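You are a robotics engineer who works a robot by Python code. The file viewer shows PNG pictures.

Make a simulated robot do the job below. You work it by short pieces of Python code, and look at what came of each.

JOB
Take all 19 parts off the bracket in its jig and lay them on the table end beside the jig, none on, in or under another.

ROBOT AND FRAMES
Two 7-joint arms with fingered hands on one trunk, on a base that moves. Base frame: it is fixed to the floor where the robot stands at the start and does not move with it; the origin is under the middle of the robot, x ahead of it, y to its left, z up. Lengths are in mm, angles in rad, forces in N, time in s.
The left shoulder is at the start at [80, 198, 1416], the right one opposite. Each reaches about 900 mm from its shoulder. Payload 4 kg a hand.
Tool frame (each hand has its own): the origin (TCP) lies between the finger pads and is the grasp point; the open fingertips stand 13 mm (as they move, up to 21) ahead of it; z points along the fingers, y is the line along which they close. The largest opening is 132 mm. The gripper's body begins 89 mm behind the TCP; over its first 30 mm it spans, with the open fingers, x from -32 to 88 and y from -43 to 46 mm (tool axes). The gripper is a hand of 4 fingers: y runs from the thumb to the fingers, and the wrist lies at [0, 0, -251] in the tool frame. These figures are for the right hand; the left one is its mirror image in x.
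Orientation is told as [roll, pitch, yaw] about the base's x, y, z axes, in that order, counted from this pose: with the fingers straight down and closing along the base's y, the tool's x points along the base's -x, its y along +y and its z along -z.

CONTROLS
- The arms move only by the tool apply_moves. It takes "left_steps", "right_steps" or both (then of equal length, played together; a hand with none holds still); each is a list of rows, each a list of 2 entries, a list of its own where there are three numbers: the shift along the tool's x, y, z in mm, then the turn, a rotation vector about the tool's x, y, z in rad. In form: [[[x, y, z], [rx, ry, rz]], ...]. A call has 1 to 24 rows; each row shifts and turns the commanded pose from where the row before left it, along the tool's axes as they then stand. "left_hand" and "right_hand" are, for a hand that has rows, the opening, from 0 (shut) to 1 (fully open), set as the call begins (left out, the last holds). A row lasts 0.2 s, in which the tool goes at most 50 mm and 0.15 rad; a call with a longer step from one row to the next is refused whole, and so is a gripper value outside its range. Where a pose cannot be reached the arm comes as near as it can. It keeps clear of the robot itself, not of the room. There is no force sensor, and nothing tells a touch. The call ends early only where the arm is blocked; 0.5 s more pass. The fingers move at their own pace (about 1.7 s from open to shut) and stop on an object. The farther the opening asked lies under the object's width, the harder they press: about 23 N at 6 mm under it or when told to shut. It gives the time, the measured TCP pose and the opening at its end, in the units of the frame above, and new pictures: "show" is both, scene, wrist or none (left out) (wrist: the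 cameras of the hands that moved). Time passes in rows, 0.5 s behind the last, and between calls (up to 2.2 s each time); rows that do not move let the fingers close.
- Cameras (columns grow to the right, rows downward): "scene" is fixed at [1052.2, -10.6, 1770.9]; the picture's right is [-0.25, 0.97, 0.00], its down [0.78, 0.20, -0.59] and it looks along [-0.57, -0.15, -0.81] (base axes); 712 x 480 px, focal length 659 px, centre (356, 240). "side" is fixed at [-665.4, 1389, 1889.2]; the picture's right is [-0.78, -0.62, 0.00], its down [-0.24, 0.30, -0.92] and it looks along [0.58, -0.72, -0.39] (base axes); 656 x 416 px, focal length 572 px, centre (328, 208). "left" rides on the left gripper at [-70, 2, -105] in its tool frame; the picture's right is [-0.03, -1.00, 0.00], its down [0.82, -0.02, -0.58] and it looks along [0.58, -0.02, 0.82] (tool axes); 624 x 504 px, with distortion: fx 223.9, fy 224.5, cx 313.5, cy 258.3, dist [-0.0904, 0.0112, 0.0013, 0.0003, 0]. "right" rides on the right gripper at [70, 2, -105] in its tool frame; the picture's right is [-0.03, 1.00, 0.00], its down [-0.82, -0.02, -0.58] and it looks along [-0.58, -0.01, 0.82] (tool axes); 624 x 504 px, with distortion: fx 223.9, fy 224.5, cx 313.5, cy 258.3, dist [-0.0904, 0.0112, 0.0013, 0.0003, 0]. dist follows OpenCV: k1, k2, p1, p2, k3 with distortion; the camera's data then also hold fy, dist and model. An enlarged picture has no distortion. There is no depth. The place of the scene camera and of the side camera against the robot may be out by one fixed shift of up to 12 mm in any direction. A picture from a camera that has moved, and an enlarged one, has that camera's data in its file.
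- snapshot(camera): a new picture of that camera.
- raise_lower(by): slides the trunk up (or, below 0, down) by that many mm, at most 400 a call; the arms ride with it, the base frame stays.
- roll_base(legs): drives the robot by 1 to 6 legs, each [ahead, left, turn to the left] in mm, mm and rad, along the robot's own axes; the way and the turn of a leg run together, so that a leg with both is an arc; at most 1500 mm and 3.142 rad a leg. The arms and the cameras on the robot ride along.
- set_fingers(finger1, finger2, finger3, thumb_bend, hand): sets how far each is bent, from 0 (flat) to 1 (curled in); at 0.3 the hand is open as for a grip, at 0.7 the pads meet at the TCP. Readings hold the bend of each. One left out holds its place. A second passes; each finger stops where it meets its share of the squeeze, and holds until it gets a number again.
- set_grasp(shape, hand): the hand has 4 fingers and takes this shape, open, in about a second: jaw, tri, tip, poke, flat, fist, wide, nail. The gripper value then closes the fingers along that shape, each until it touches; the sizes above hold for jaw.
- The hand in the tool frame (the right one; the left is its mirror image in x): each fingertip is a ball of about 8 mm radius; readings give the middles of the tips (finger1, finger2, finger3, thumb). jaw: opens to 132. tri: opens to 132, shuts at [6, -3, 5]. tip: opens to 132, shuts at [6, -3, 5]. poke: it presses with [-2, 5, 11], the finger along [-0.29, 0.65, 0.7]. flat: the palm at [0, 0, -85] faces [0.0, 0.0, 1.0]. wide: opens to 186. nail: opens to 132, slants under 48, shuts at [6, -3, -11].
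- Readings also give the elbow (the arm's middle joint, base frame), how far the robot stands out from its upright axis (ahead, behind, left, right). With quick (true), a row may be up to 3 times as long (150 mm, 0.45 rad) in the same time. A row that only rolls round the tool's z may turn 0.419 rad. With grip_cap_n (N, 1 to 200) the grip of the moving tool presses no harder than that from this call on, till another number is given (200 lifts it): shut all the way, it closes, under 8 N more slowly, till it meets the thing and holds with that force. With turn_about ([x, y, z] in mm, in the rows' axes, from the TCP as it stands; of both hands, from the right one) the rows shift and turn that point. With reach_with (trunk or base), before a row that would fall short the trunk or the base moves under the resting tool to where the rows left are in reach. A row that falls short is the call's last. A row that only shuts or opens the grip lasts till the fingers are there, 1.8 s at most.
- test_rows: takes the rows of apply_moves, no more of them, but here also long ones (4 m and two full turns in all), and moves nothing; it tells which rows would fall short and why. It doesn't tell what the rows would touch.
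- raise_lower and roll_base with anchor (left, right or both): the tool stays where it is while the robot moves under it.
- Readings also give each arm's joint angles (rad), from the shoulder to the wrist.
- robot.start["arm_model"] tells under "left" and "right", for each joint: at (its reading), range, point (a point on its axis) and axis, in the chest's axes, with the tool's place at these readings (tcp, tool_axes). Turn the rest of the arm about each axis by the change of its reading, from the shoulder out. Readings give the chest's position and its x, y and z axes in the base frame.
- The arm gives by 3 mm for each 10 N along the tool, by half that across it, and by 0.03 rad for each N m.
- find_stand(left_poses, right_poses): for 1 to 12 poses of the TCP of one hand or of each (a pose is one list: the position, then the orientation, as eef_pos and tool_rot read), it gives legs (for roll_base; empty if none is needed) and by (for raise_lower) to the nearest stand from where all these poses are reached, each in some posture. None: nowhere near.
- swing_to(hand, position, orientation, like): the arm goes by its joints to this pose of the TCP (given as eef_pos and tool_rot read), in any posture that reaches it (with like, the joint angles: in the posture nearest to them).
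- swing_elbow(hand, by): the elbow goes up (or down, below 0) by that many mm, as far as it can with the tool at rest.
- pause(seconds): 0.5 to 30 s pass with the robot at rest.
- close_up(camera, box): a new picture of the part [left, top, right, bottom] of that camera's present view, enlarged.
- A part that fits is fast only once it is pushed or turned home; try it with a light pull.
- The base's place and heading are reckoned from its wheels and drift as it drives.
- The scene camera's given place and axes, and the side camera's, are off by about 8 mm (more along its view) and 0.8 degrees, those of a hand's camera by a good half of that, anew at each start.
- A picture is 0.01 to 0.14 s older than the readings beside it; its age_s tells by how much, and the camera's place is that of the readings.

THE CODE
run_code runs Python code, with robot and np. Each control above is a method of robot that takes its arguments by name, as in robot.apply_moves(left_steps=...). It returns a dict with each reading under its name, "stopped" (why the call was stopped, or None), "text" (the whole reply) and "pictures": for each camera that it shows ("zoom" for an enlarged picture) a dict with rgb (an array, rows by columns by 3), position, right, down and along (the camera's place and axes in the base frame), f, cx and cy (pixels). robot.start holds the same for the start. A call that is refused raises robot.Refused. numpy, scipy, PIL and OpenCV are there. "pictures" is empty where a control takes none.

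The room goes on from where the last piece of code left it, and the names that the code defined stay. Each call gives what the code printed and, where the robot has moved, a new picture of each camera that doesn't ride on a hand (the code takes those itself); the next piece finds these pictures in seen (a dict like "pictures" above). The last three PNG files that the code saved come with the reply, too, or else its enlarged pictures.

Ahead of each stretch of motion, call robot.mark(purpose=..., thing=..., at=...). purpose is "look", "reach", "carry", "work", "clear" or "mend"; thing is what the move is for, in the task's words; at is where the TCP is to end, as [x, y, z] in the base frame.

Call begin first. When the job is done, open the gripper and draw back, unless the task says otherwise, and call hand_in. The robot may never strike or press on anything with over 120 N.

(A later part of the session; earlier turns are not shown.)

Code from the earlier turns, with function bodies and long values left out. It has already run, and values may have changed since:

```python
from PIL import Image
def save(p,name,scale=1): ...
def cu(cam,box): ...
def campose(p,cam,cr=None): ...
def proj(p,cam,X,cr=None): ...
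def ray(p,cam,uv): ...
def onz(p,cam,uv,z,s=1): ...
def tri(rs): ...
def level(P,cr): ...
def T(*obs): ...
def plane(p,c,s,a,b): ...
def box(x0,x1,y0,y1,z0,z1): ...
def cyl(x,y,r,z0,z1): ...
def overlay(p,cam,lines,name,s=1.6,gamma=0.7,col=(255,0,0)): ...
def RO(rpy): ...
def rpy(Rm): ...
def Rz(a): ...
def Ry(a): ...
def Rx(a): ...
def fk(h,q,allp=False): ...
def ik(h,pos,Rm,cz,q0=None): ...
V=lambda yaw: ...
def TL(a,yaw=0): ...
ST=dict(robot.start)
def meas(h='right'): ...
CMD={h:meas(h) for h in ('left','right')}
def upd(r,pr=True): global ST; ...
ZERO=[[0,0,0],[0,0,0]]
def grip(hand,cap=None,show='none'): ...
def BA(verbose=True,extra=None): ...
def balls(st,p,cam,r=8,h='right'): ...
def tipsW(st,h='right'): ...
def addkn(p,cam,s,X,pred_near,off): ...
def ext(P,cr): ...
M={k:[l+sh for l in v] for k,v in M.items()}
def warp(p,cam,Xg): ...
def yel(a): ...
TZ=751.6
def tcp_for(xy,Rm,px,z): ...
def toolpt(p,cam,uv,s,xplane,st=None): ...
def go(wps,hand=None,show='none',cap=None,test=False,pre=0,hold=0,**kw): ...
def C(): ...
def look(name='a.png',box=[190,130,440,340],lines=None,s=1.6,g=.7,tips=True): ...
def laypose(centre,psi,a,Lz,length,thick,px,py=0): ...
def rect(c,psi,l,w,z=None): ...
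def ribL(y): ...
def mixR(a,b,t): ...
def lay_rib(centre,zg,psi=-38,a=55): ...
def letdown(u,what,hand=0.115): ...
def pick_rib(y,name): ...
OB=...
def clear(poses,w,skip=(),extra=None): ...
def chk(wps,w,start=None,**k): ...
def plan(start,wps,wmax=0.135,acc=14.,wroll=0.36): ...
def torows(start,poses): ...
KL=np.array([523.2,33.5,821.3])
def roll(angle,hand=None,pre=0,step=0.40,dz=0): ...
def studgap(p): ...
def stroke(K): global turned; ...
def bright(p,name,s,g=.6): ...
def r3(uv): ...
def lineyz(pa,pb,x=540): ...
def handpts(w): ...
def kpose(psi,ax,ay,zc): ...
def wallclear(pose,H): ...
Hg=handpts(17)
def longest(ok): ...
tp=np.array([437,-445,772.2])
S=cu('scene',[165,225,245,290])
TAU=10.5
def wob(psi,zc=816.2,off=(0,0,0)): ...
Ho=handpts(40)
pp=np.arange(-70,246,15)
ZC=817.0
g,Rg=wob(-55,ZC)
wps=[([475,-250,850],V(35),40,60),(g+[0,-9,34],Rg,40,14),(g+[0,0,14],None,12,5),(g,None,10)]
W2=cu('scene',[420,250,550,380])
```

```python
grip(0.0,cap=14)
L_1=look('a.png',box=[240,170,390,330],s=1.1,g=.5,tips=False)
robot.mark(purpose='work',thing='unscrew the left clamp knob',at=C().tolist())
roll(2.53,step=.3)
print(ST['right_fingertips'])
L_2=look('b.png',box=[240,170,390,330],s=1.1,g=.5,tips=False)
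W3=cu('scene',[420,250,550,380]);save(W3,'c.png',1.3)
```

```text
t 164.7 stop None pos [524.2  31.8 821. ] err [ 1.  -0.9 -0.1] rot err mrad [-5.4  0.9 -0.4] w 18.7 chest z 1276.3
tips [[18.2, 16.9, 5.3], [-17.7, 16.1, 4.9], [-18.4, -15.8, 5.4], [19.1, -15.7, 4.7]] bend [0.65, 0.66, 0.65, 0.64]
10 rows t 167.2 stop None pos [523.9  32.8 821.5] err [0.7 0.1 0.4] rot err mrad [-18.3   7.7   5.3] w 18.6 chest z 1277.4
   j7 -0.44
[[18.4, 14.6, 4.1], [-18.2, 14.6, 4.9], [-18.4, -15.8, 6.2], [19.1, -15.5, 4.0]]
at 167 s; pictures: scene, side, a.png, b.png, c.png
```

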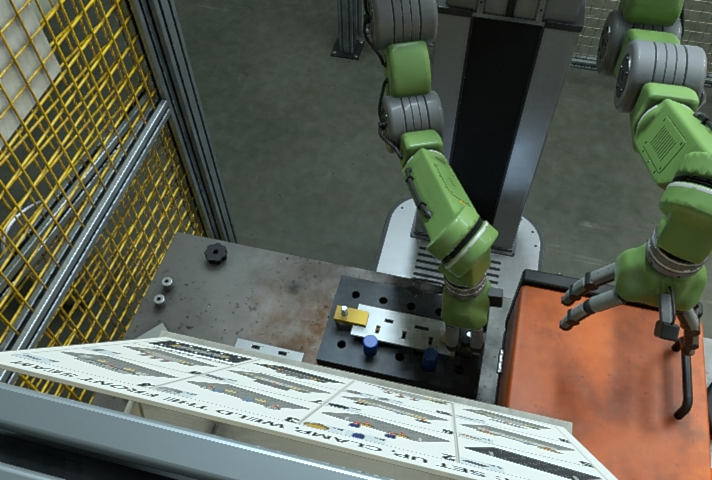

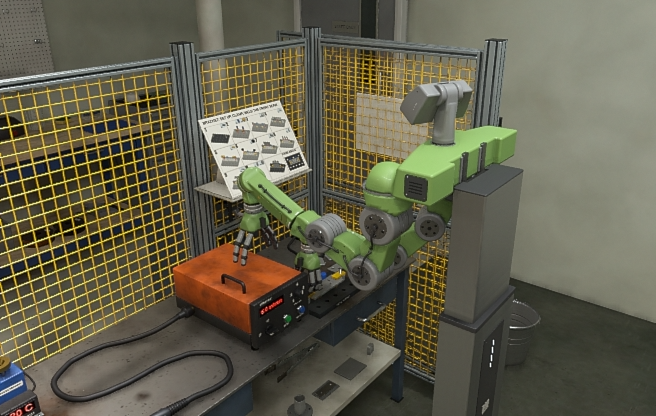

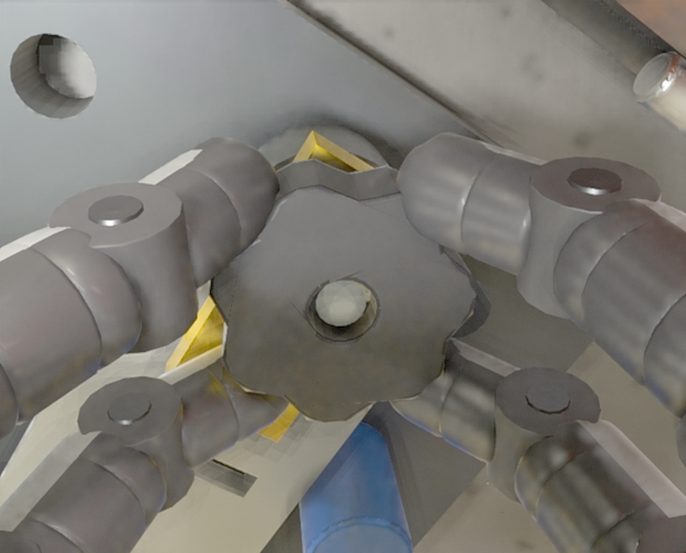

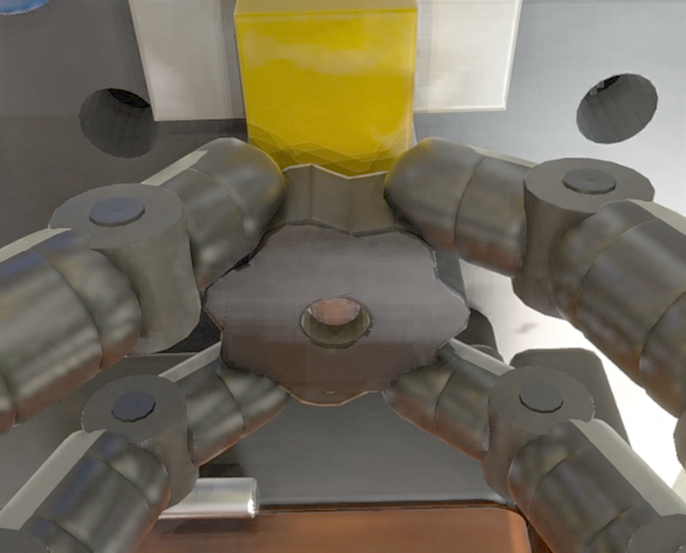

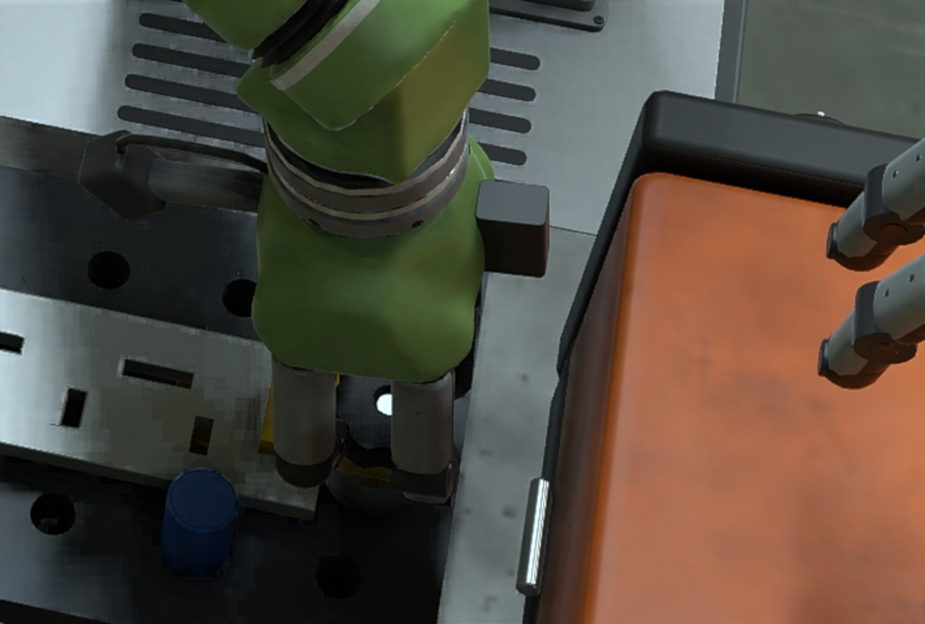

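```python
roll(2.48,step=.34)
turned=5.01
def wind_back(angle,rise):
    p0,R_=CMD['right'];poses=[(p0,R_)]
    poses.append((p0+[0,-1,12],R_@Rz(0.06)));poses.append((p0+[0,-9,24],R_@Rz(0.2)))
    n=int(np.ceil((angle-0.4)/0.4))
    for i in range(1,n+1):poses.append((p0+[0,-9,24],R_@Rz(0.2+(angle-0.4)*i/n)))
    poses.append((p0+[0,-1,12+rise],R_@Rz(angle-0.06)));poses.append((p0+[0,0,rise],R_@Rz(angle)))
    cl=clear(poses,37,skip=('knobL',));print(cl)
    assert min(cl.get(k,99) for k in('welder','hinge','bezel'))>3
    rows=torows(CMD['right'],poses);rows[0]=ZERO
    r=robot.apply_moves(right_steps=rows,right_hand=0.28);CMD['right']=poses[-1];print(len(rows),'rows',end=' ');upd(r)
    if r['stopped']:print(r['text']);raise RuntimeError('stopped')
def strokeL():
    global turned
    wind_back(5.01,1.2)
    rows=None
    roll(5.01,hand=0.0,pre=2,step=.36);turned+=5.01;print('turns',turned/2/np.pi)
ims=[np.asarray(cu('right',[270,200,360,290])['rgb'])]
strokeL();ims.append(np.asarray(cu('right',[270,200,360,290])['rgb']))
Image.fromarray((255*(np.hstack(ims)/255.)**.55).astype(np.uint8)).save('a.png')
W3=cu('scene',[420,250,550,380]);save(W3,'c.png',1.3)
```

```text
9 rows t 169.5 stop None pos [523.4  32.3 821.3] err [ 0.2 -0.4  0.2] rot err mrad [-15.7  -3.4  -0.4] w 17.4 chest z 1273.7
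   j7 -2.89
{'welder': 5.9, 'hinge': 8.8, 'base': 11.7, 'pinL': 12.5, 'bezel': 9.8, 'strapL': 1.7}
17 rows t 174.1 stop None pos [523.1  32.7 822.3] err [-0.1 -0.  -0. ] rot err mrad [-1.   1.6  1.3] w 38.2 chest z 1273.7
17 rows t 178.6 stop None pos [525.2  32.6 821.8] err [ 2.  -0.1 -0.5] rot err mrad [-15.6   1.6   3.2] w 19.1 chest z 1265.6
   j7 -2.916
turns 1.5947325297807913
at 179 s; pictures: scene, side, a.png, c.png
```

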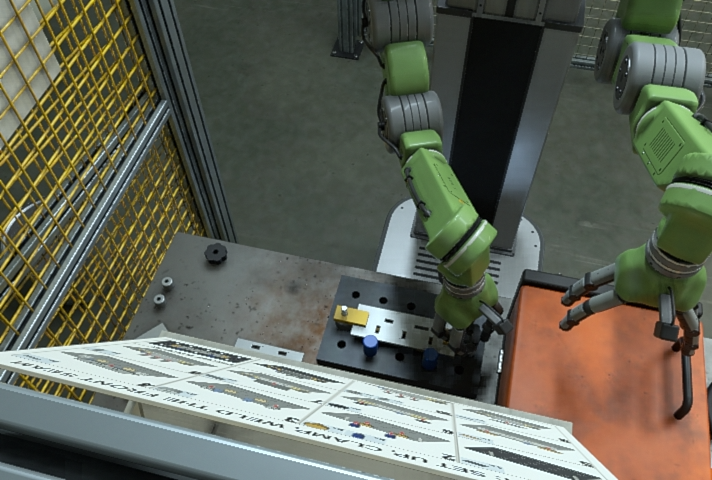

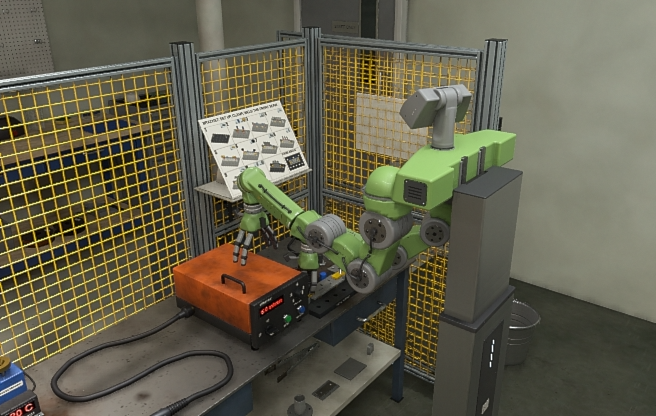

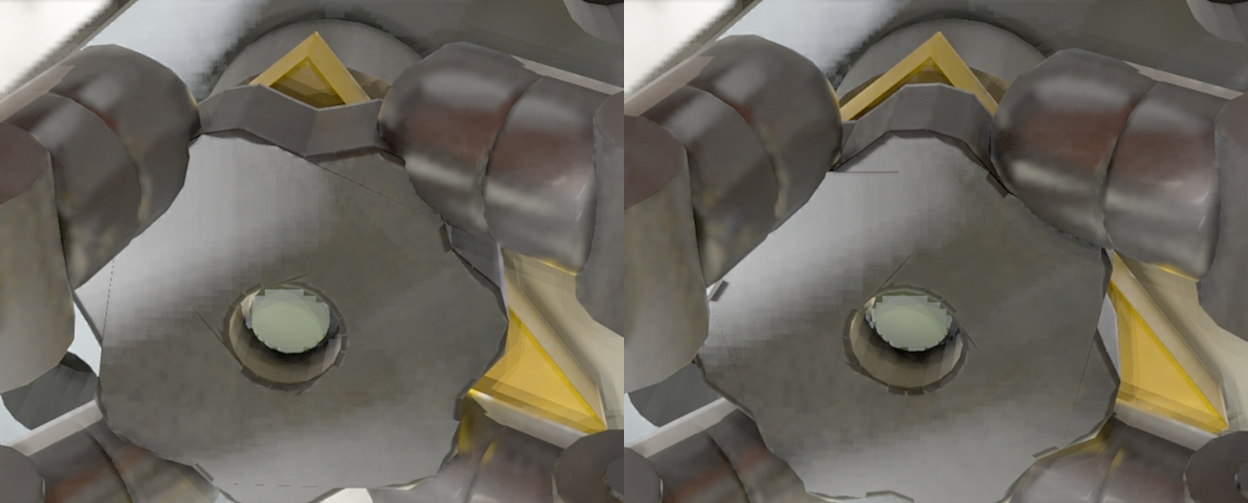

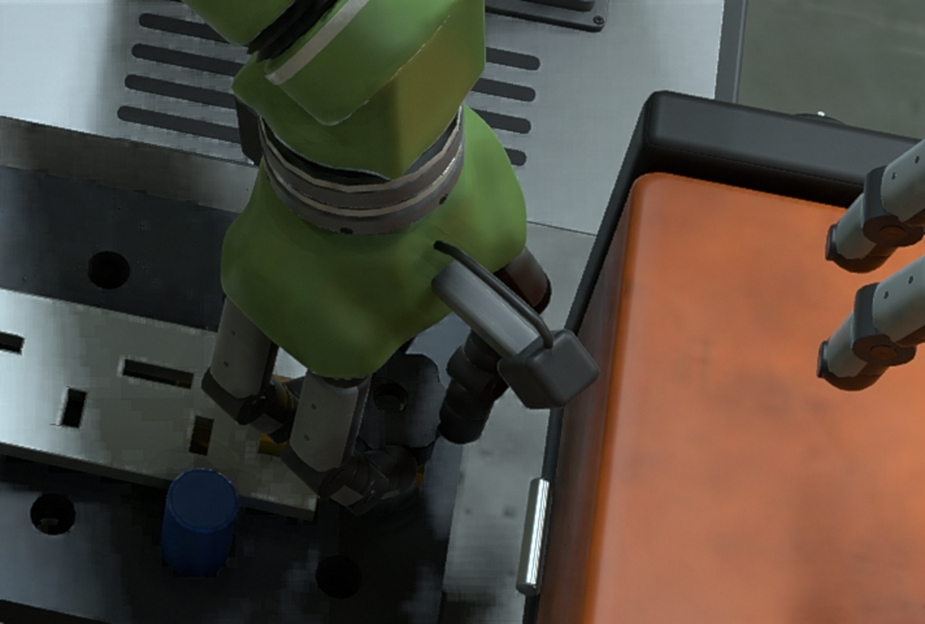

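```python
ims=[]
for i in range(2):
    strokeL();ims.append(np.asarray(cu('right',[270,200,360,290])['rgb']))
print(ST['left_eef_pos'])
go([(C()+[0,0,4],None,2)])
ims.append(np.asarray(cu('right',[270,200,360,290])['rgb']))
Image.fromarray((255*(np.hstack(ims)/255.)**.55).astype(np.uint8)).resize((1500,403)).save('a.png')
```

```text
{'welder': 5.9, 'hinge': 9.1, 'base': 12.9, 'pinL': 13.3, 'bezel': 10.0, 'strapL': 2.9}
17 rows t 183.2 stop None pos [523.   33.  823.3] err [-0.2  0.3 -0.2] rot err mrad [-1.4 -1.1 -0. ] w 36.2 chest z 1265.6
17 rows t 187.9 stop None pos [524.   32.7 824.4] err [ 0.8 -0.   0.9] rot err mrad [-16.2   0.8   3. ] w 15.9 chest z 1257.1
   j7 -2.943
turns 2.392098794671187
{'welder': 5.9, 'hinge': 9.5, 'base': 14.1, 'pinL': 14.2, 'bezel': 10.4, 'strapL': 4.1}
17 rows t 192.6 stop None pos [523.4  33.7 825.4] err [0.2 1.  0.7] rot err mrad [-1.   1.6  1.3] w 37.1 chest z 1257.1
17 rows t 197.3 stop None pos [524.8  31.3 825.6] err [ 1.6 -1.4  0.9] rot err mrad [-5.7 -3.7  0.4] w 18.5 chest z 1246.0
   j7 -2.988
turns 3.1894650595615825
[575.3, 215.1, 1031.7]
2 rows t 197.9 stop None pos [524.8  31.3 826.1] err [ 1.6 -1.4 -2.6] rot err mrad [-4.   0.1  1. ] w 18.4 chest z 1244.8
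at 198 s; pictures: scene, side, a.png
```

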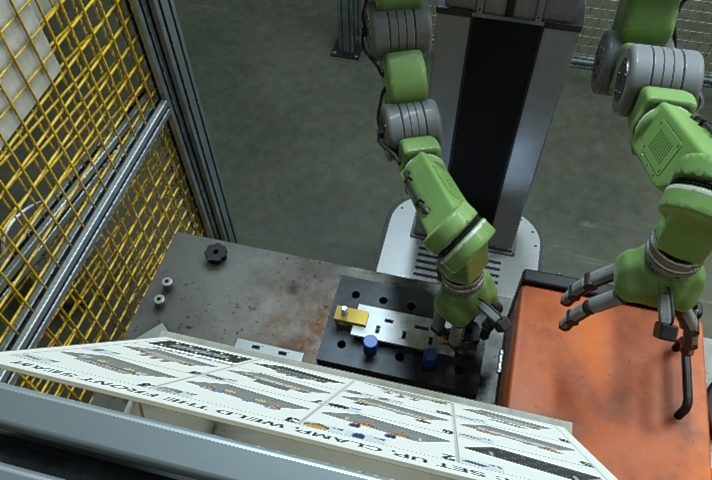

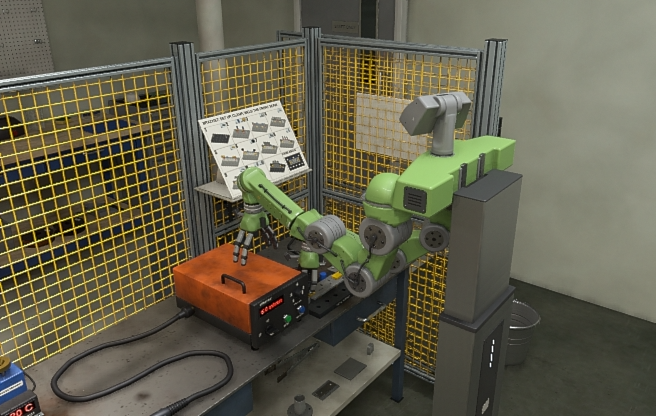

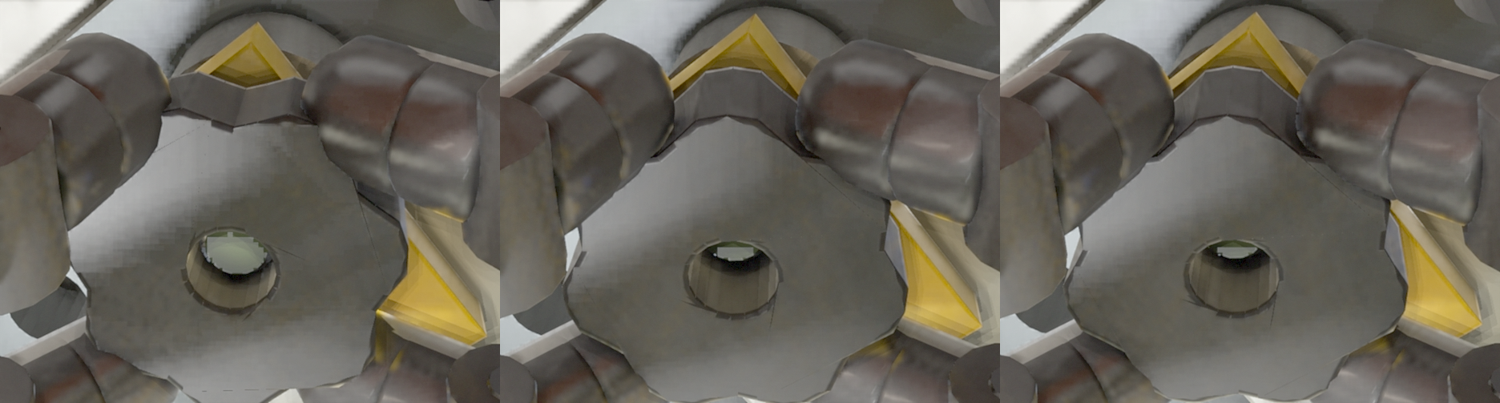

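```python
LK=cu('right',[255,185,375,315]);LS=cu('scene',[445,305,500,360])
zt=823.5+4.8
overlay(LK,'right',cyl(KL[0],KL[1],20,zt-15.5,zt)+cyl(KL[0],KL[1],5,zt,zt)+cyl(KL[0],KL[1],4,821.3,821.3),'a.png',2,gamma=.5)
overlay(LS,'scene',cyl(KL[0],KL[1],20,zt-15.5,zt)+cyl(KL[0],KL[1],5,zt,zt)+cyl(KL[0],KL[1],4,821.3,821.3),'b.png',1.8,gamma=.4)
save(cu('side',[295,268,330,305]),'c.png',1.5)
```

```text
at 198 s; pictures: a.png, b.png, c.png
```

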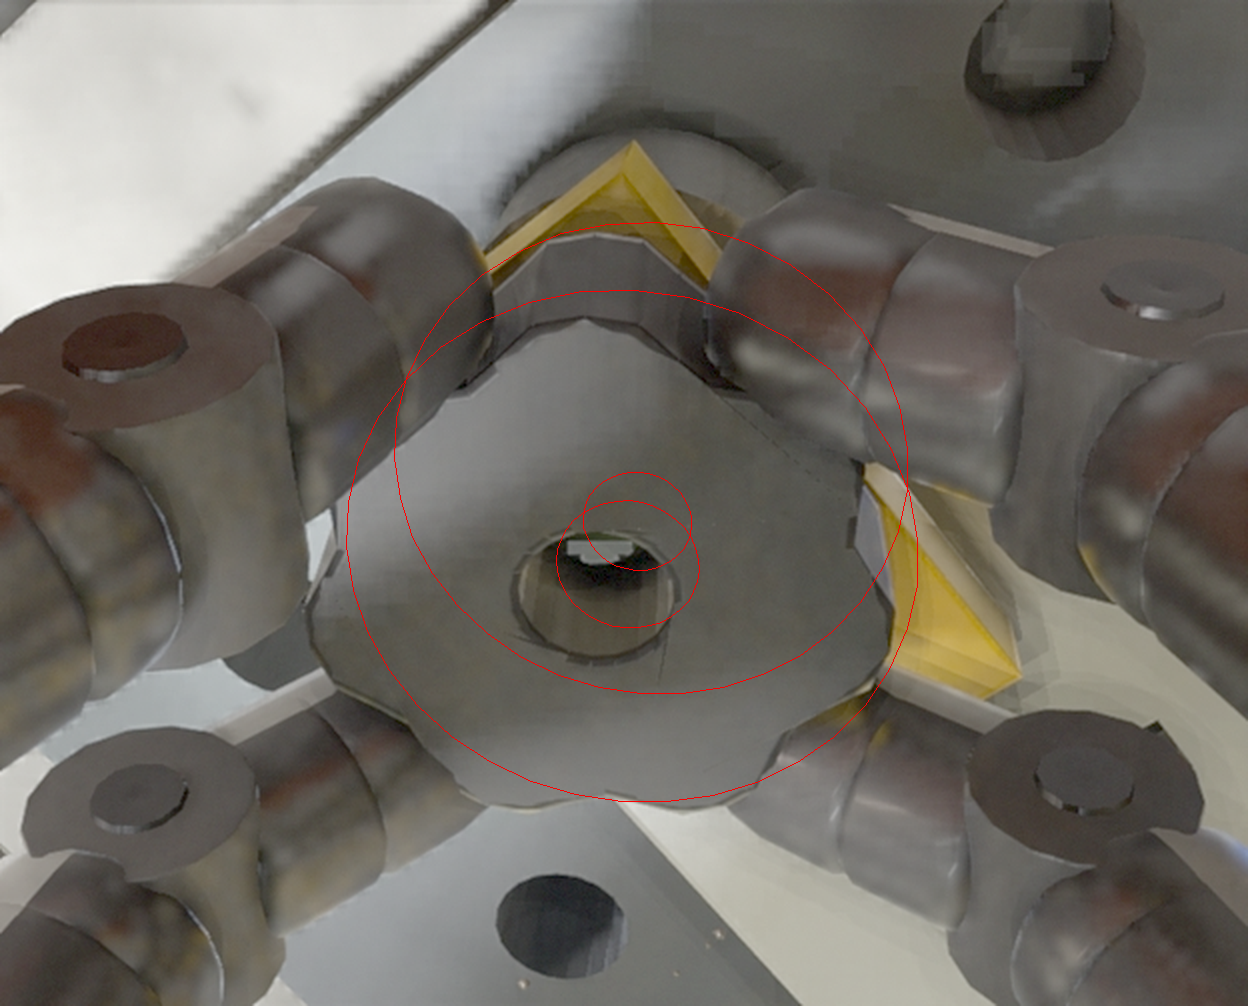

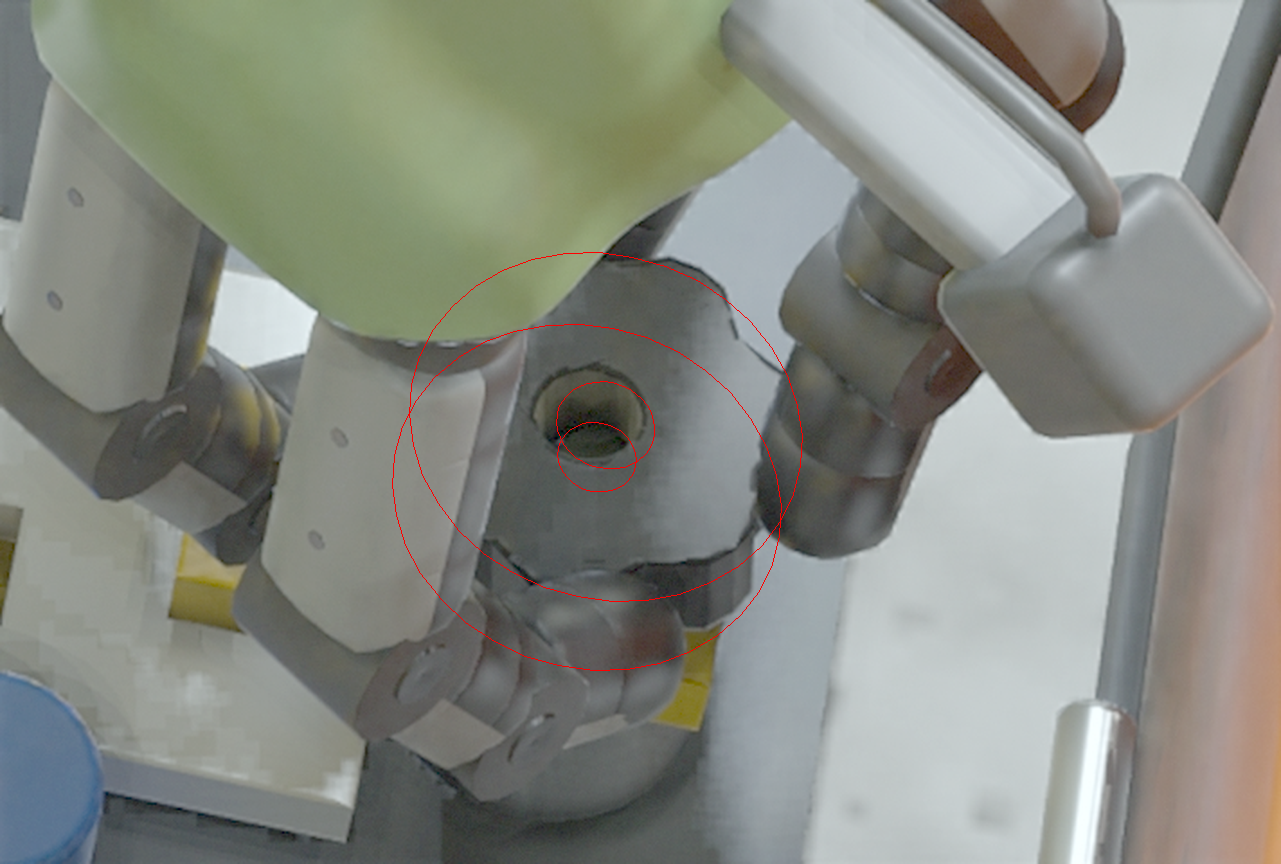

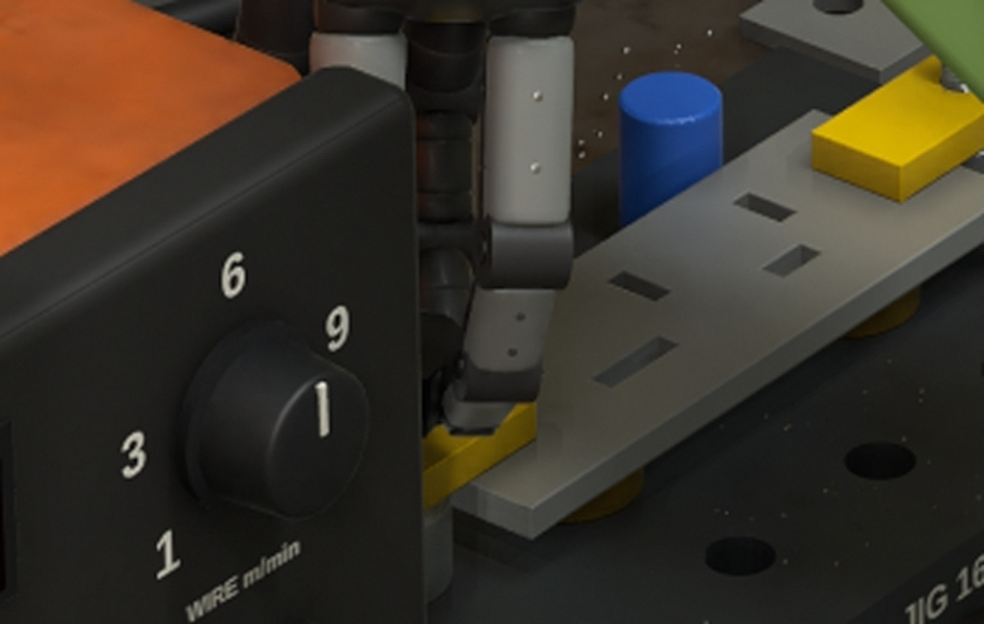

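```python
robot.mark(purpose='work',thing='level the left knob on its stud',at=C().tolist())
roll(-0.8,step=.2)
LK=cu('right',[255,185,375,315]);LS=cu('scene',[445,305,500,360])
zt=823.5+4.8+(meas()[0][2]-825.6)
overlay(LK,'right',cyl(KL[0],KL[1],20,zt-15.5,zt)+cyl(KL[0],KL[1],5,zt,zt)+cyl(KL[0],KL[1],4,821.3,821.3),'a.png',1.5,gamma=.5)
overlay(LS,'scene',cyl(KL[0],KL[1],20,zt-15.5,zt)+cyl(KL[0],KL[1],5,zt,zt)+cyl(KL[0],KL[1],4,821.3,821.3),'b.png',1.3,gamma=.4)
```

```text
5 rows t 199.3 stop None pos [523.3  31.7 827. ] err [ 0.1 -1.  -1.7] rot err mrad [-7.  -2.1  7.8] w 18.4 chest z 1244.9
   j7 -2.22
at 199 s; pictures: scene, side, a.png, b.png
```

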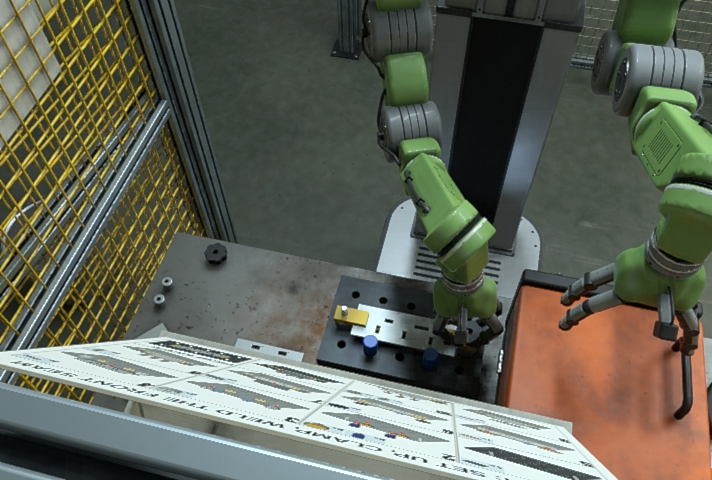

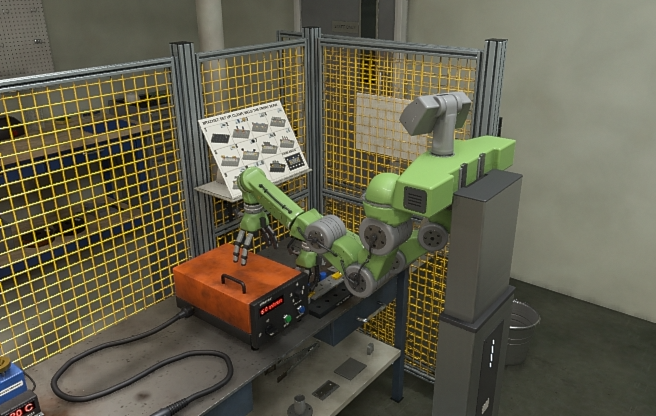

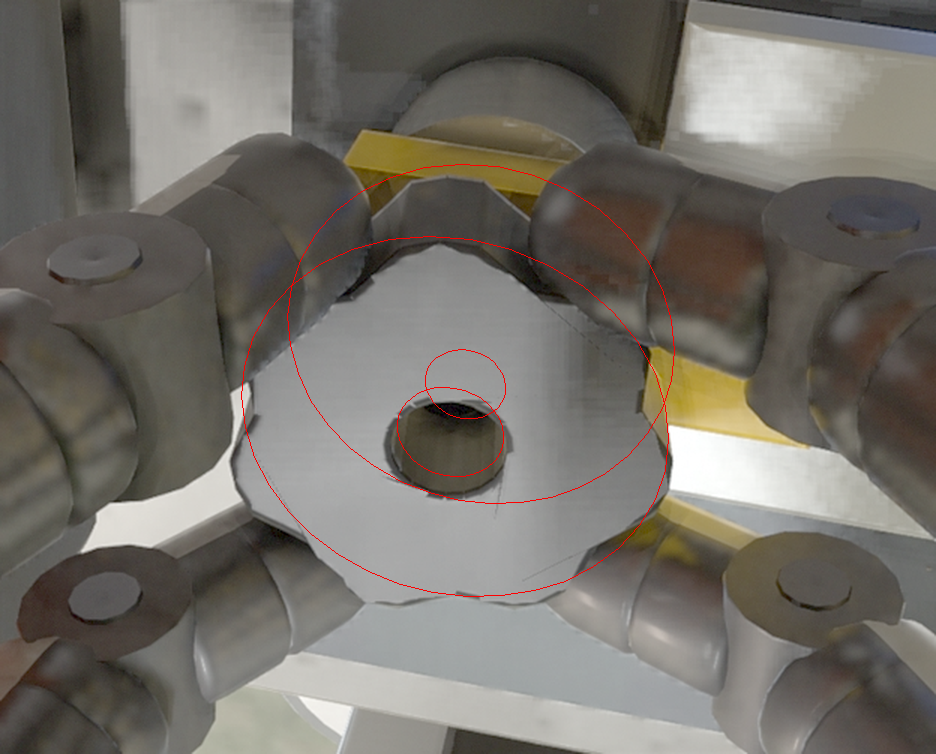

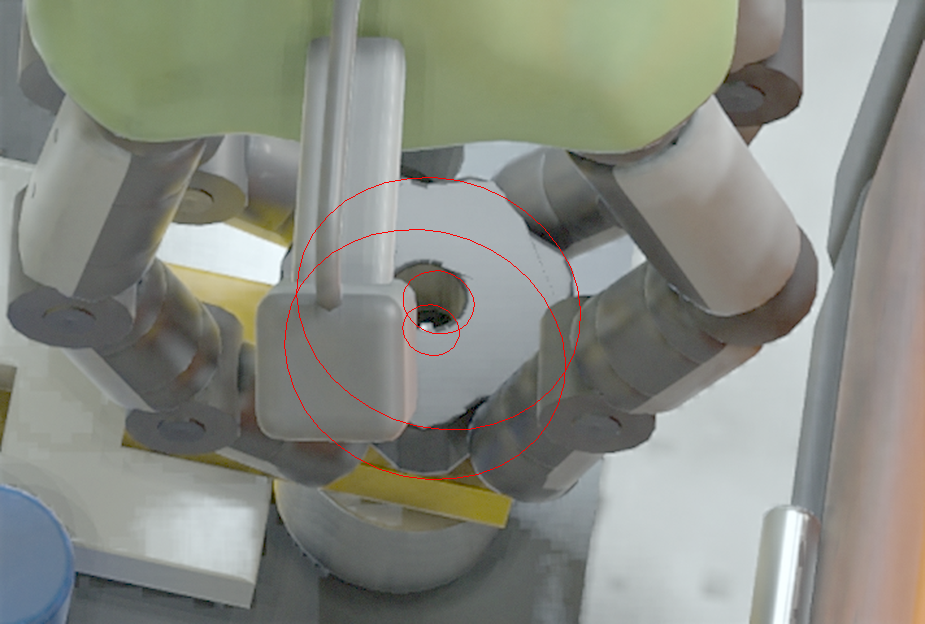

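```python
p0,R_=CMD['right'];bc=p0+R_@np.array([0,0,4.2])
R1_=Rx(np.radians(-5))@Rz(np.radians(-5))@R_;p1=bc+[0,0,3]-R1_@np.array([0,0,4.2])
wps=[(p1,R1_,1.0)];chk(wps,18,skip=('knobL',))
ps=[(p0+(p1-p0)*t,mixR(R_,R1_,t)) for t in(.33,.67,1)];print(clear(ps,18,skip=('knobL',)))
robot.mark(purpose='work',thing='lift the left knob off its stud',at=(p1+[0,0,22]).tolist())
r=robot.apply_moves(right_steps=torows(CMD['right'],ps));CMD['right']=ps[-1];upd(r)
LS=cu('scene',[445,305,500,360]);zt=823.5+4.8+(meas()[0][2]-825.6)
overlay(LS,'scene',cyl(KL[0],KL[1],20,zt-15.5,zt)+cyl(KL[0],KL[1],5,zt,zt),'b.png',1.3,gamma=.4)
```

```text
clearance {'welder': 4.7, 'hinge': 17.7, 'base': 22.6, 'pinL': 24.6, 'bezel': 13.3, 'strapL': 12.7}
{'welder': 4.7, 'hinge': 17.7, 'base': 23.0, 'pinL': 24.8, 'bezel': 13.4, 'strapL': 13.1}
t 200.2 stop None pos [523.7  33.2 831.1] err [ 0.6  0.1 -0.7] rot err mrad [-1.9 -0.1 -3.5] w 18.5 chest z 1244.9
at 200 s; pictures: scene, side, b.png
```

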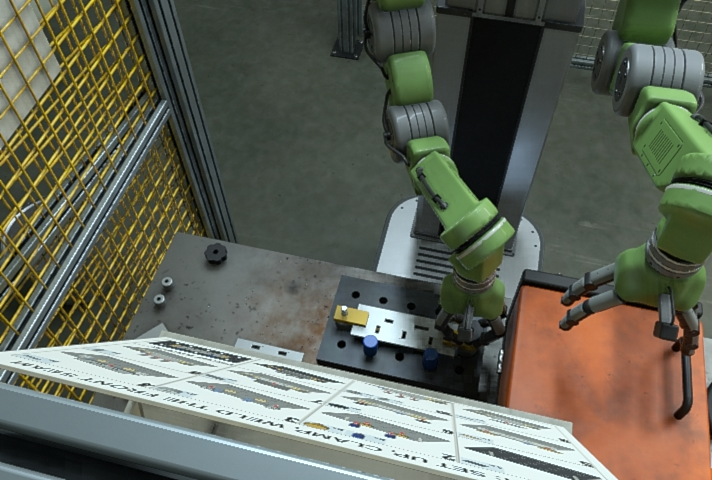

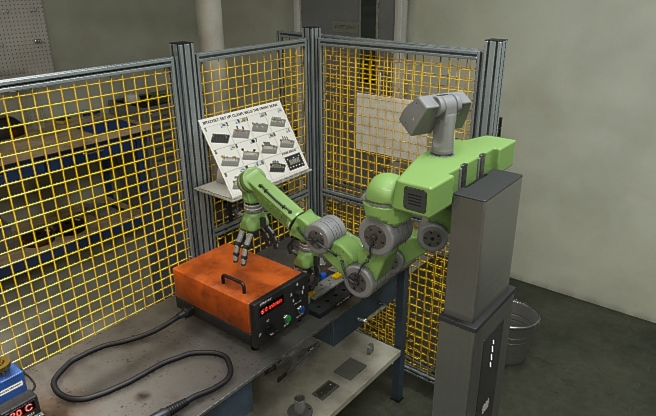

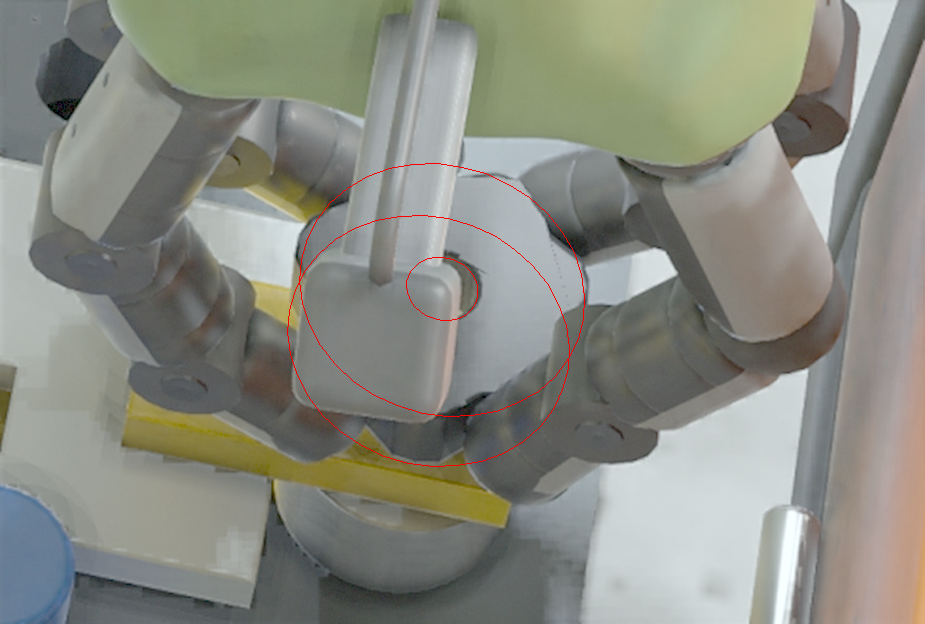

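```python
c=C()
go([(c+[0,0,15],None,5,3),(c+[0,-6,24],None,8)])
LK=cu('right',[255,185,375,315]);pz=meas()[0]
overlay(LK,'right',cyl(pz[0],pz[1]+.4,20,pz[2]-14,pz[2]+1.5)+cyl(pz[0],pz[1]+.4,5,pz[2]+1.5,pz[2]+1.5),'a.png',1.5,gamma=.5)
D15=cu('side',[292,262,330,300]);overlay(D15,'side',cyl(pz[0],pz[1],20,pz[2]-14,pz[2]+1.5)+cyl(pz[0],pz[1],10,pz[2]-20.5,pz[2]-20.5),'b.png',1.6,gamma=.5)
```

```text
5 rows t 201.6 stop None pos [523.6  27.8 854.6] err [ 0.5  0.7 -1.2] rot err mrad [ 1.1 -0.  -2.4] w 18.7 chest z 1244.9
at 202 s; pictures: scene, side, a.png, b.png
```

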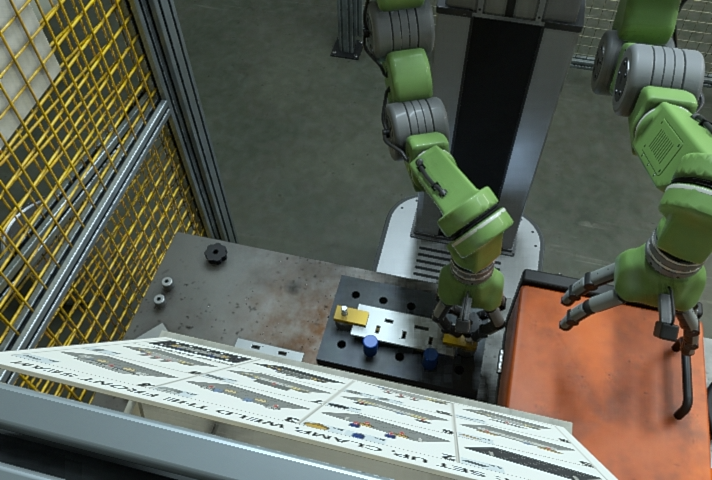

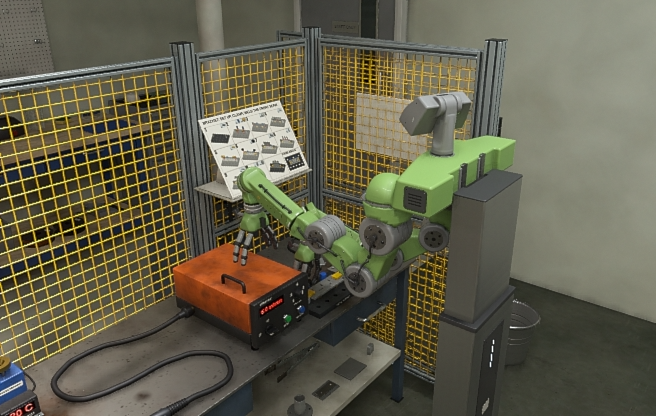

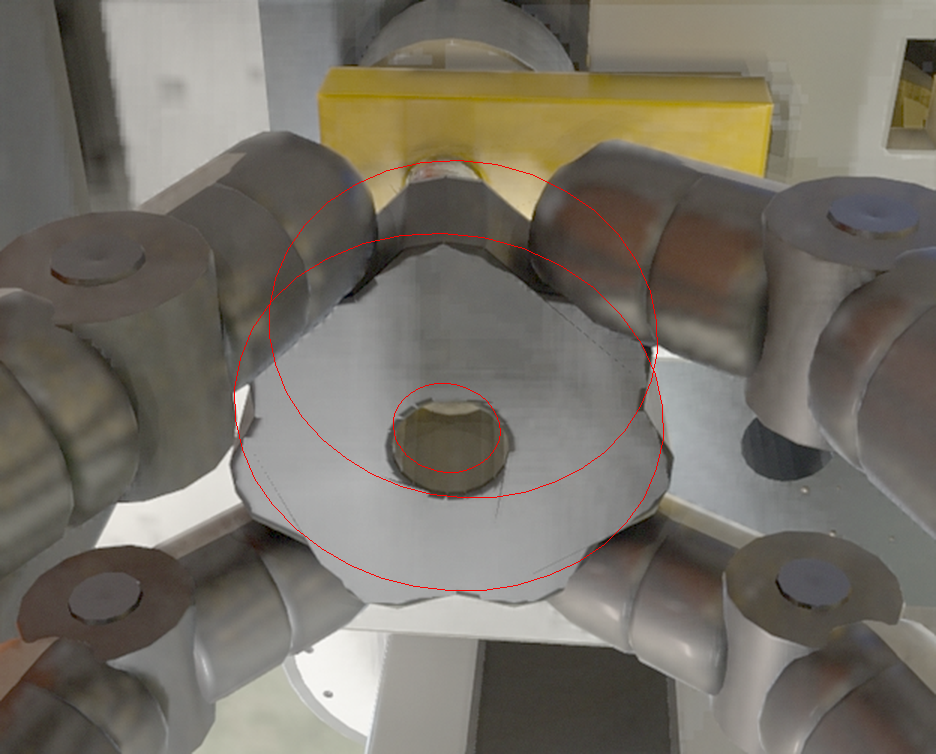

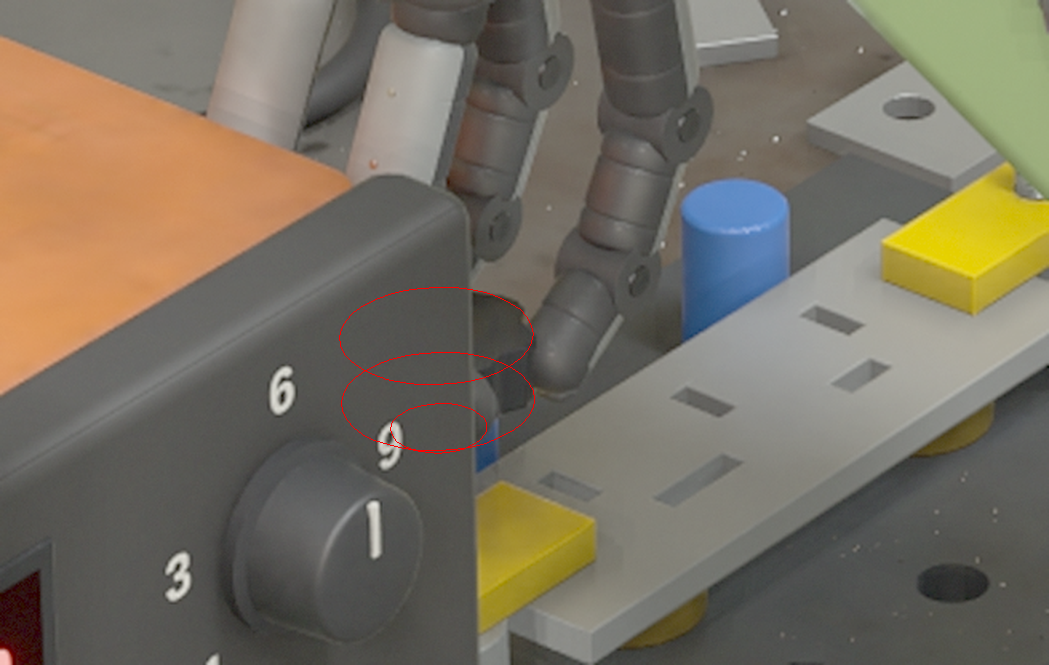

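```python
del OB['knobL'];OB['studL']=(519,527.3,29.5,37.5,771,821.3)
tp=np.array([464,-508,771.7]);Rp=Rx(np.radians(2.5))@V(172)
wps=[([515,-60,858],None,40,40),([490,-300,852],mixR(CMD['right'][1],Rp,.7),48,60),(tp+[0,0,48],Rp,45,25),(tp+[0,0,7],None,20),(tp,None,6)]
kp=np.array([[x,y,12,9] for x in(-11,11) for y in(-11,11)])
chk(wps,18,extra=kp);print('open',clear([(tp,Rp)],38))
robot.mark(purpose='carry',thing='left knob to the table end',at=tp.tolist())
go(wps)
p=look('b.png',lines=cyl(464,-508,20,TZ+6.5,TZ+22),s=1.0)
robot.mark(purpose='clear',thing='left knob, standing on the table',at=(C()+[0,0,38]).tolist())
go([(C()+[0,0,38],None,20)],hand=0.28,pre=1,cap=200)
p=look('a.png',lines=cyl(464,-508,20,TZ+6.5,TZ+22),s=1.0,box=[150,60,480,400])
S11=cu('scene',[320,275,490,385]);overlay(S11,'scene',M['strapR']+M['strapL']+M['base'],'c.png',1.9,gamma=.6)
```

```text
clearance {'welder': 26.8, 'fence': 21.1, 'table': -1.4, 'bossL': 14.5, 'bezel': 29.3, 'studR': 14.3, 'knob1': 6.2, 'studL': 16.5}
open {'fence': 20.1, 'table': 6.3, 'bossL': 18.8, 'knob1': -1.1}
17 rows t 206.0 stop None pos [ 463.2 -507.6  772.3] err [-0.8  0.4  0.6] rot err mrad [-1.1  1.1 -4.1] w 19.0 chest z 1280.7
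4 rows t 207.9 stop None pos [ 463.  -507.8  809.7] err [-1.   0.2  0. ] rot err mrad [-1.2  0.1 -2.1] w 37.6 chest z 1280.7
at 208 s; pictures: scene, side, b.png, a.png, c.png
```

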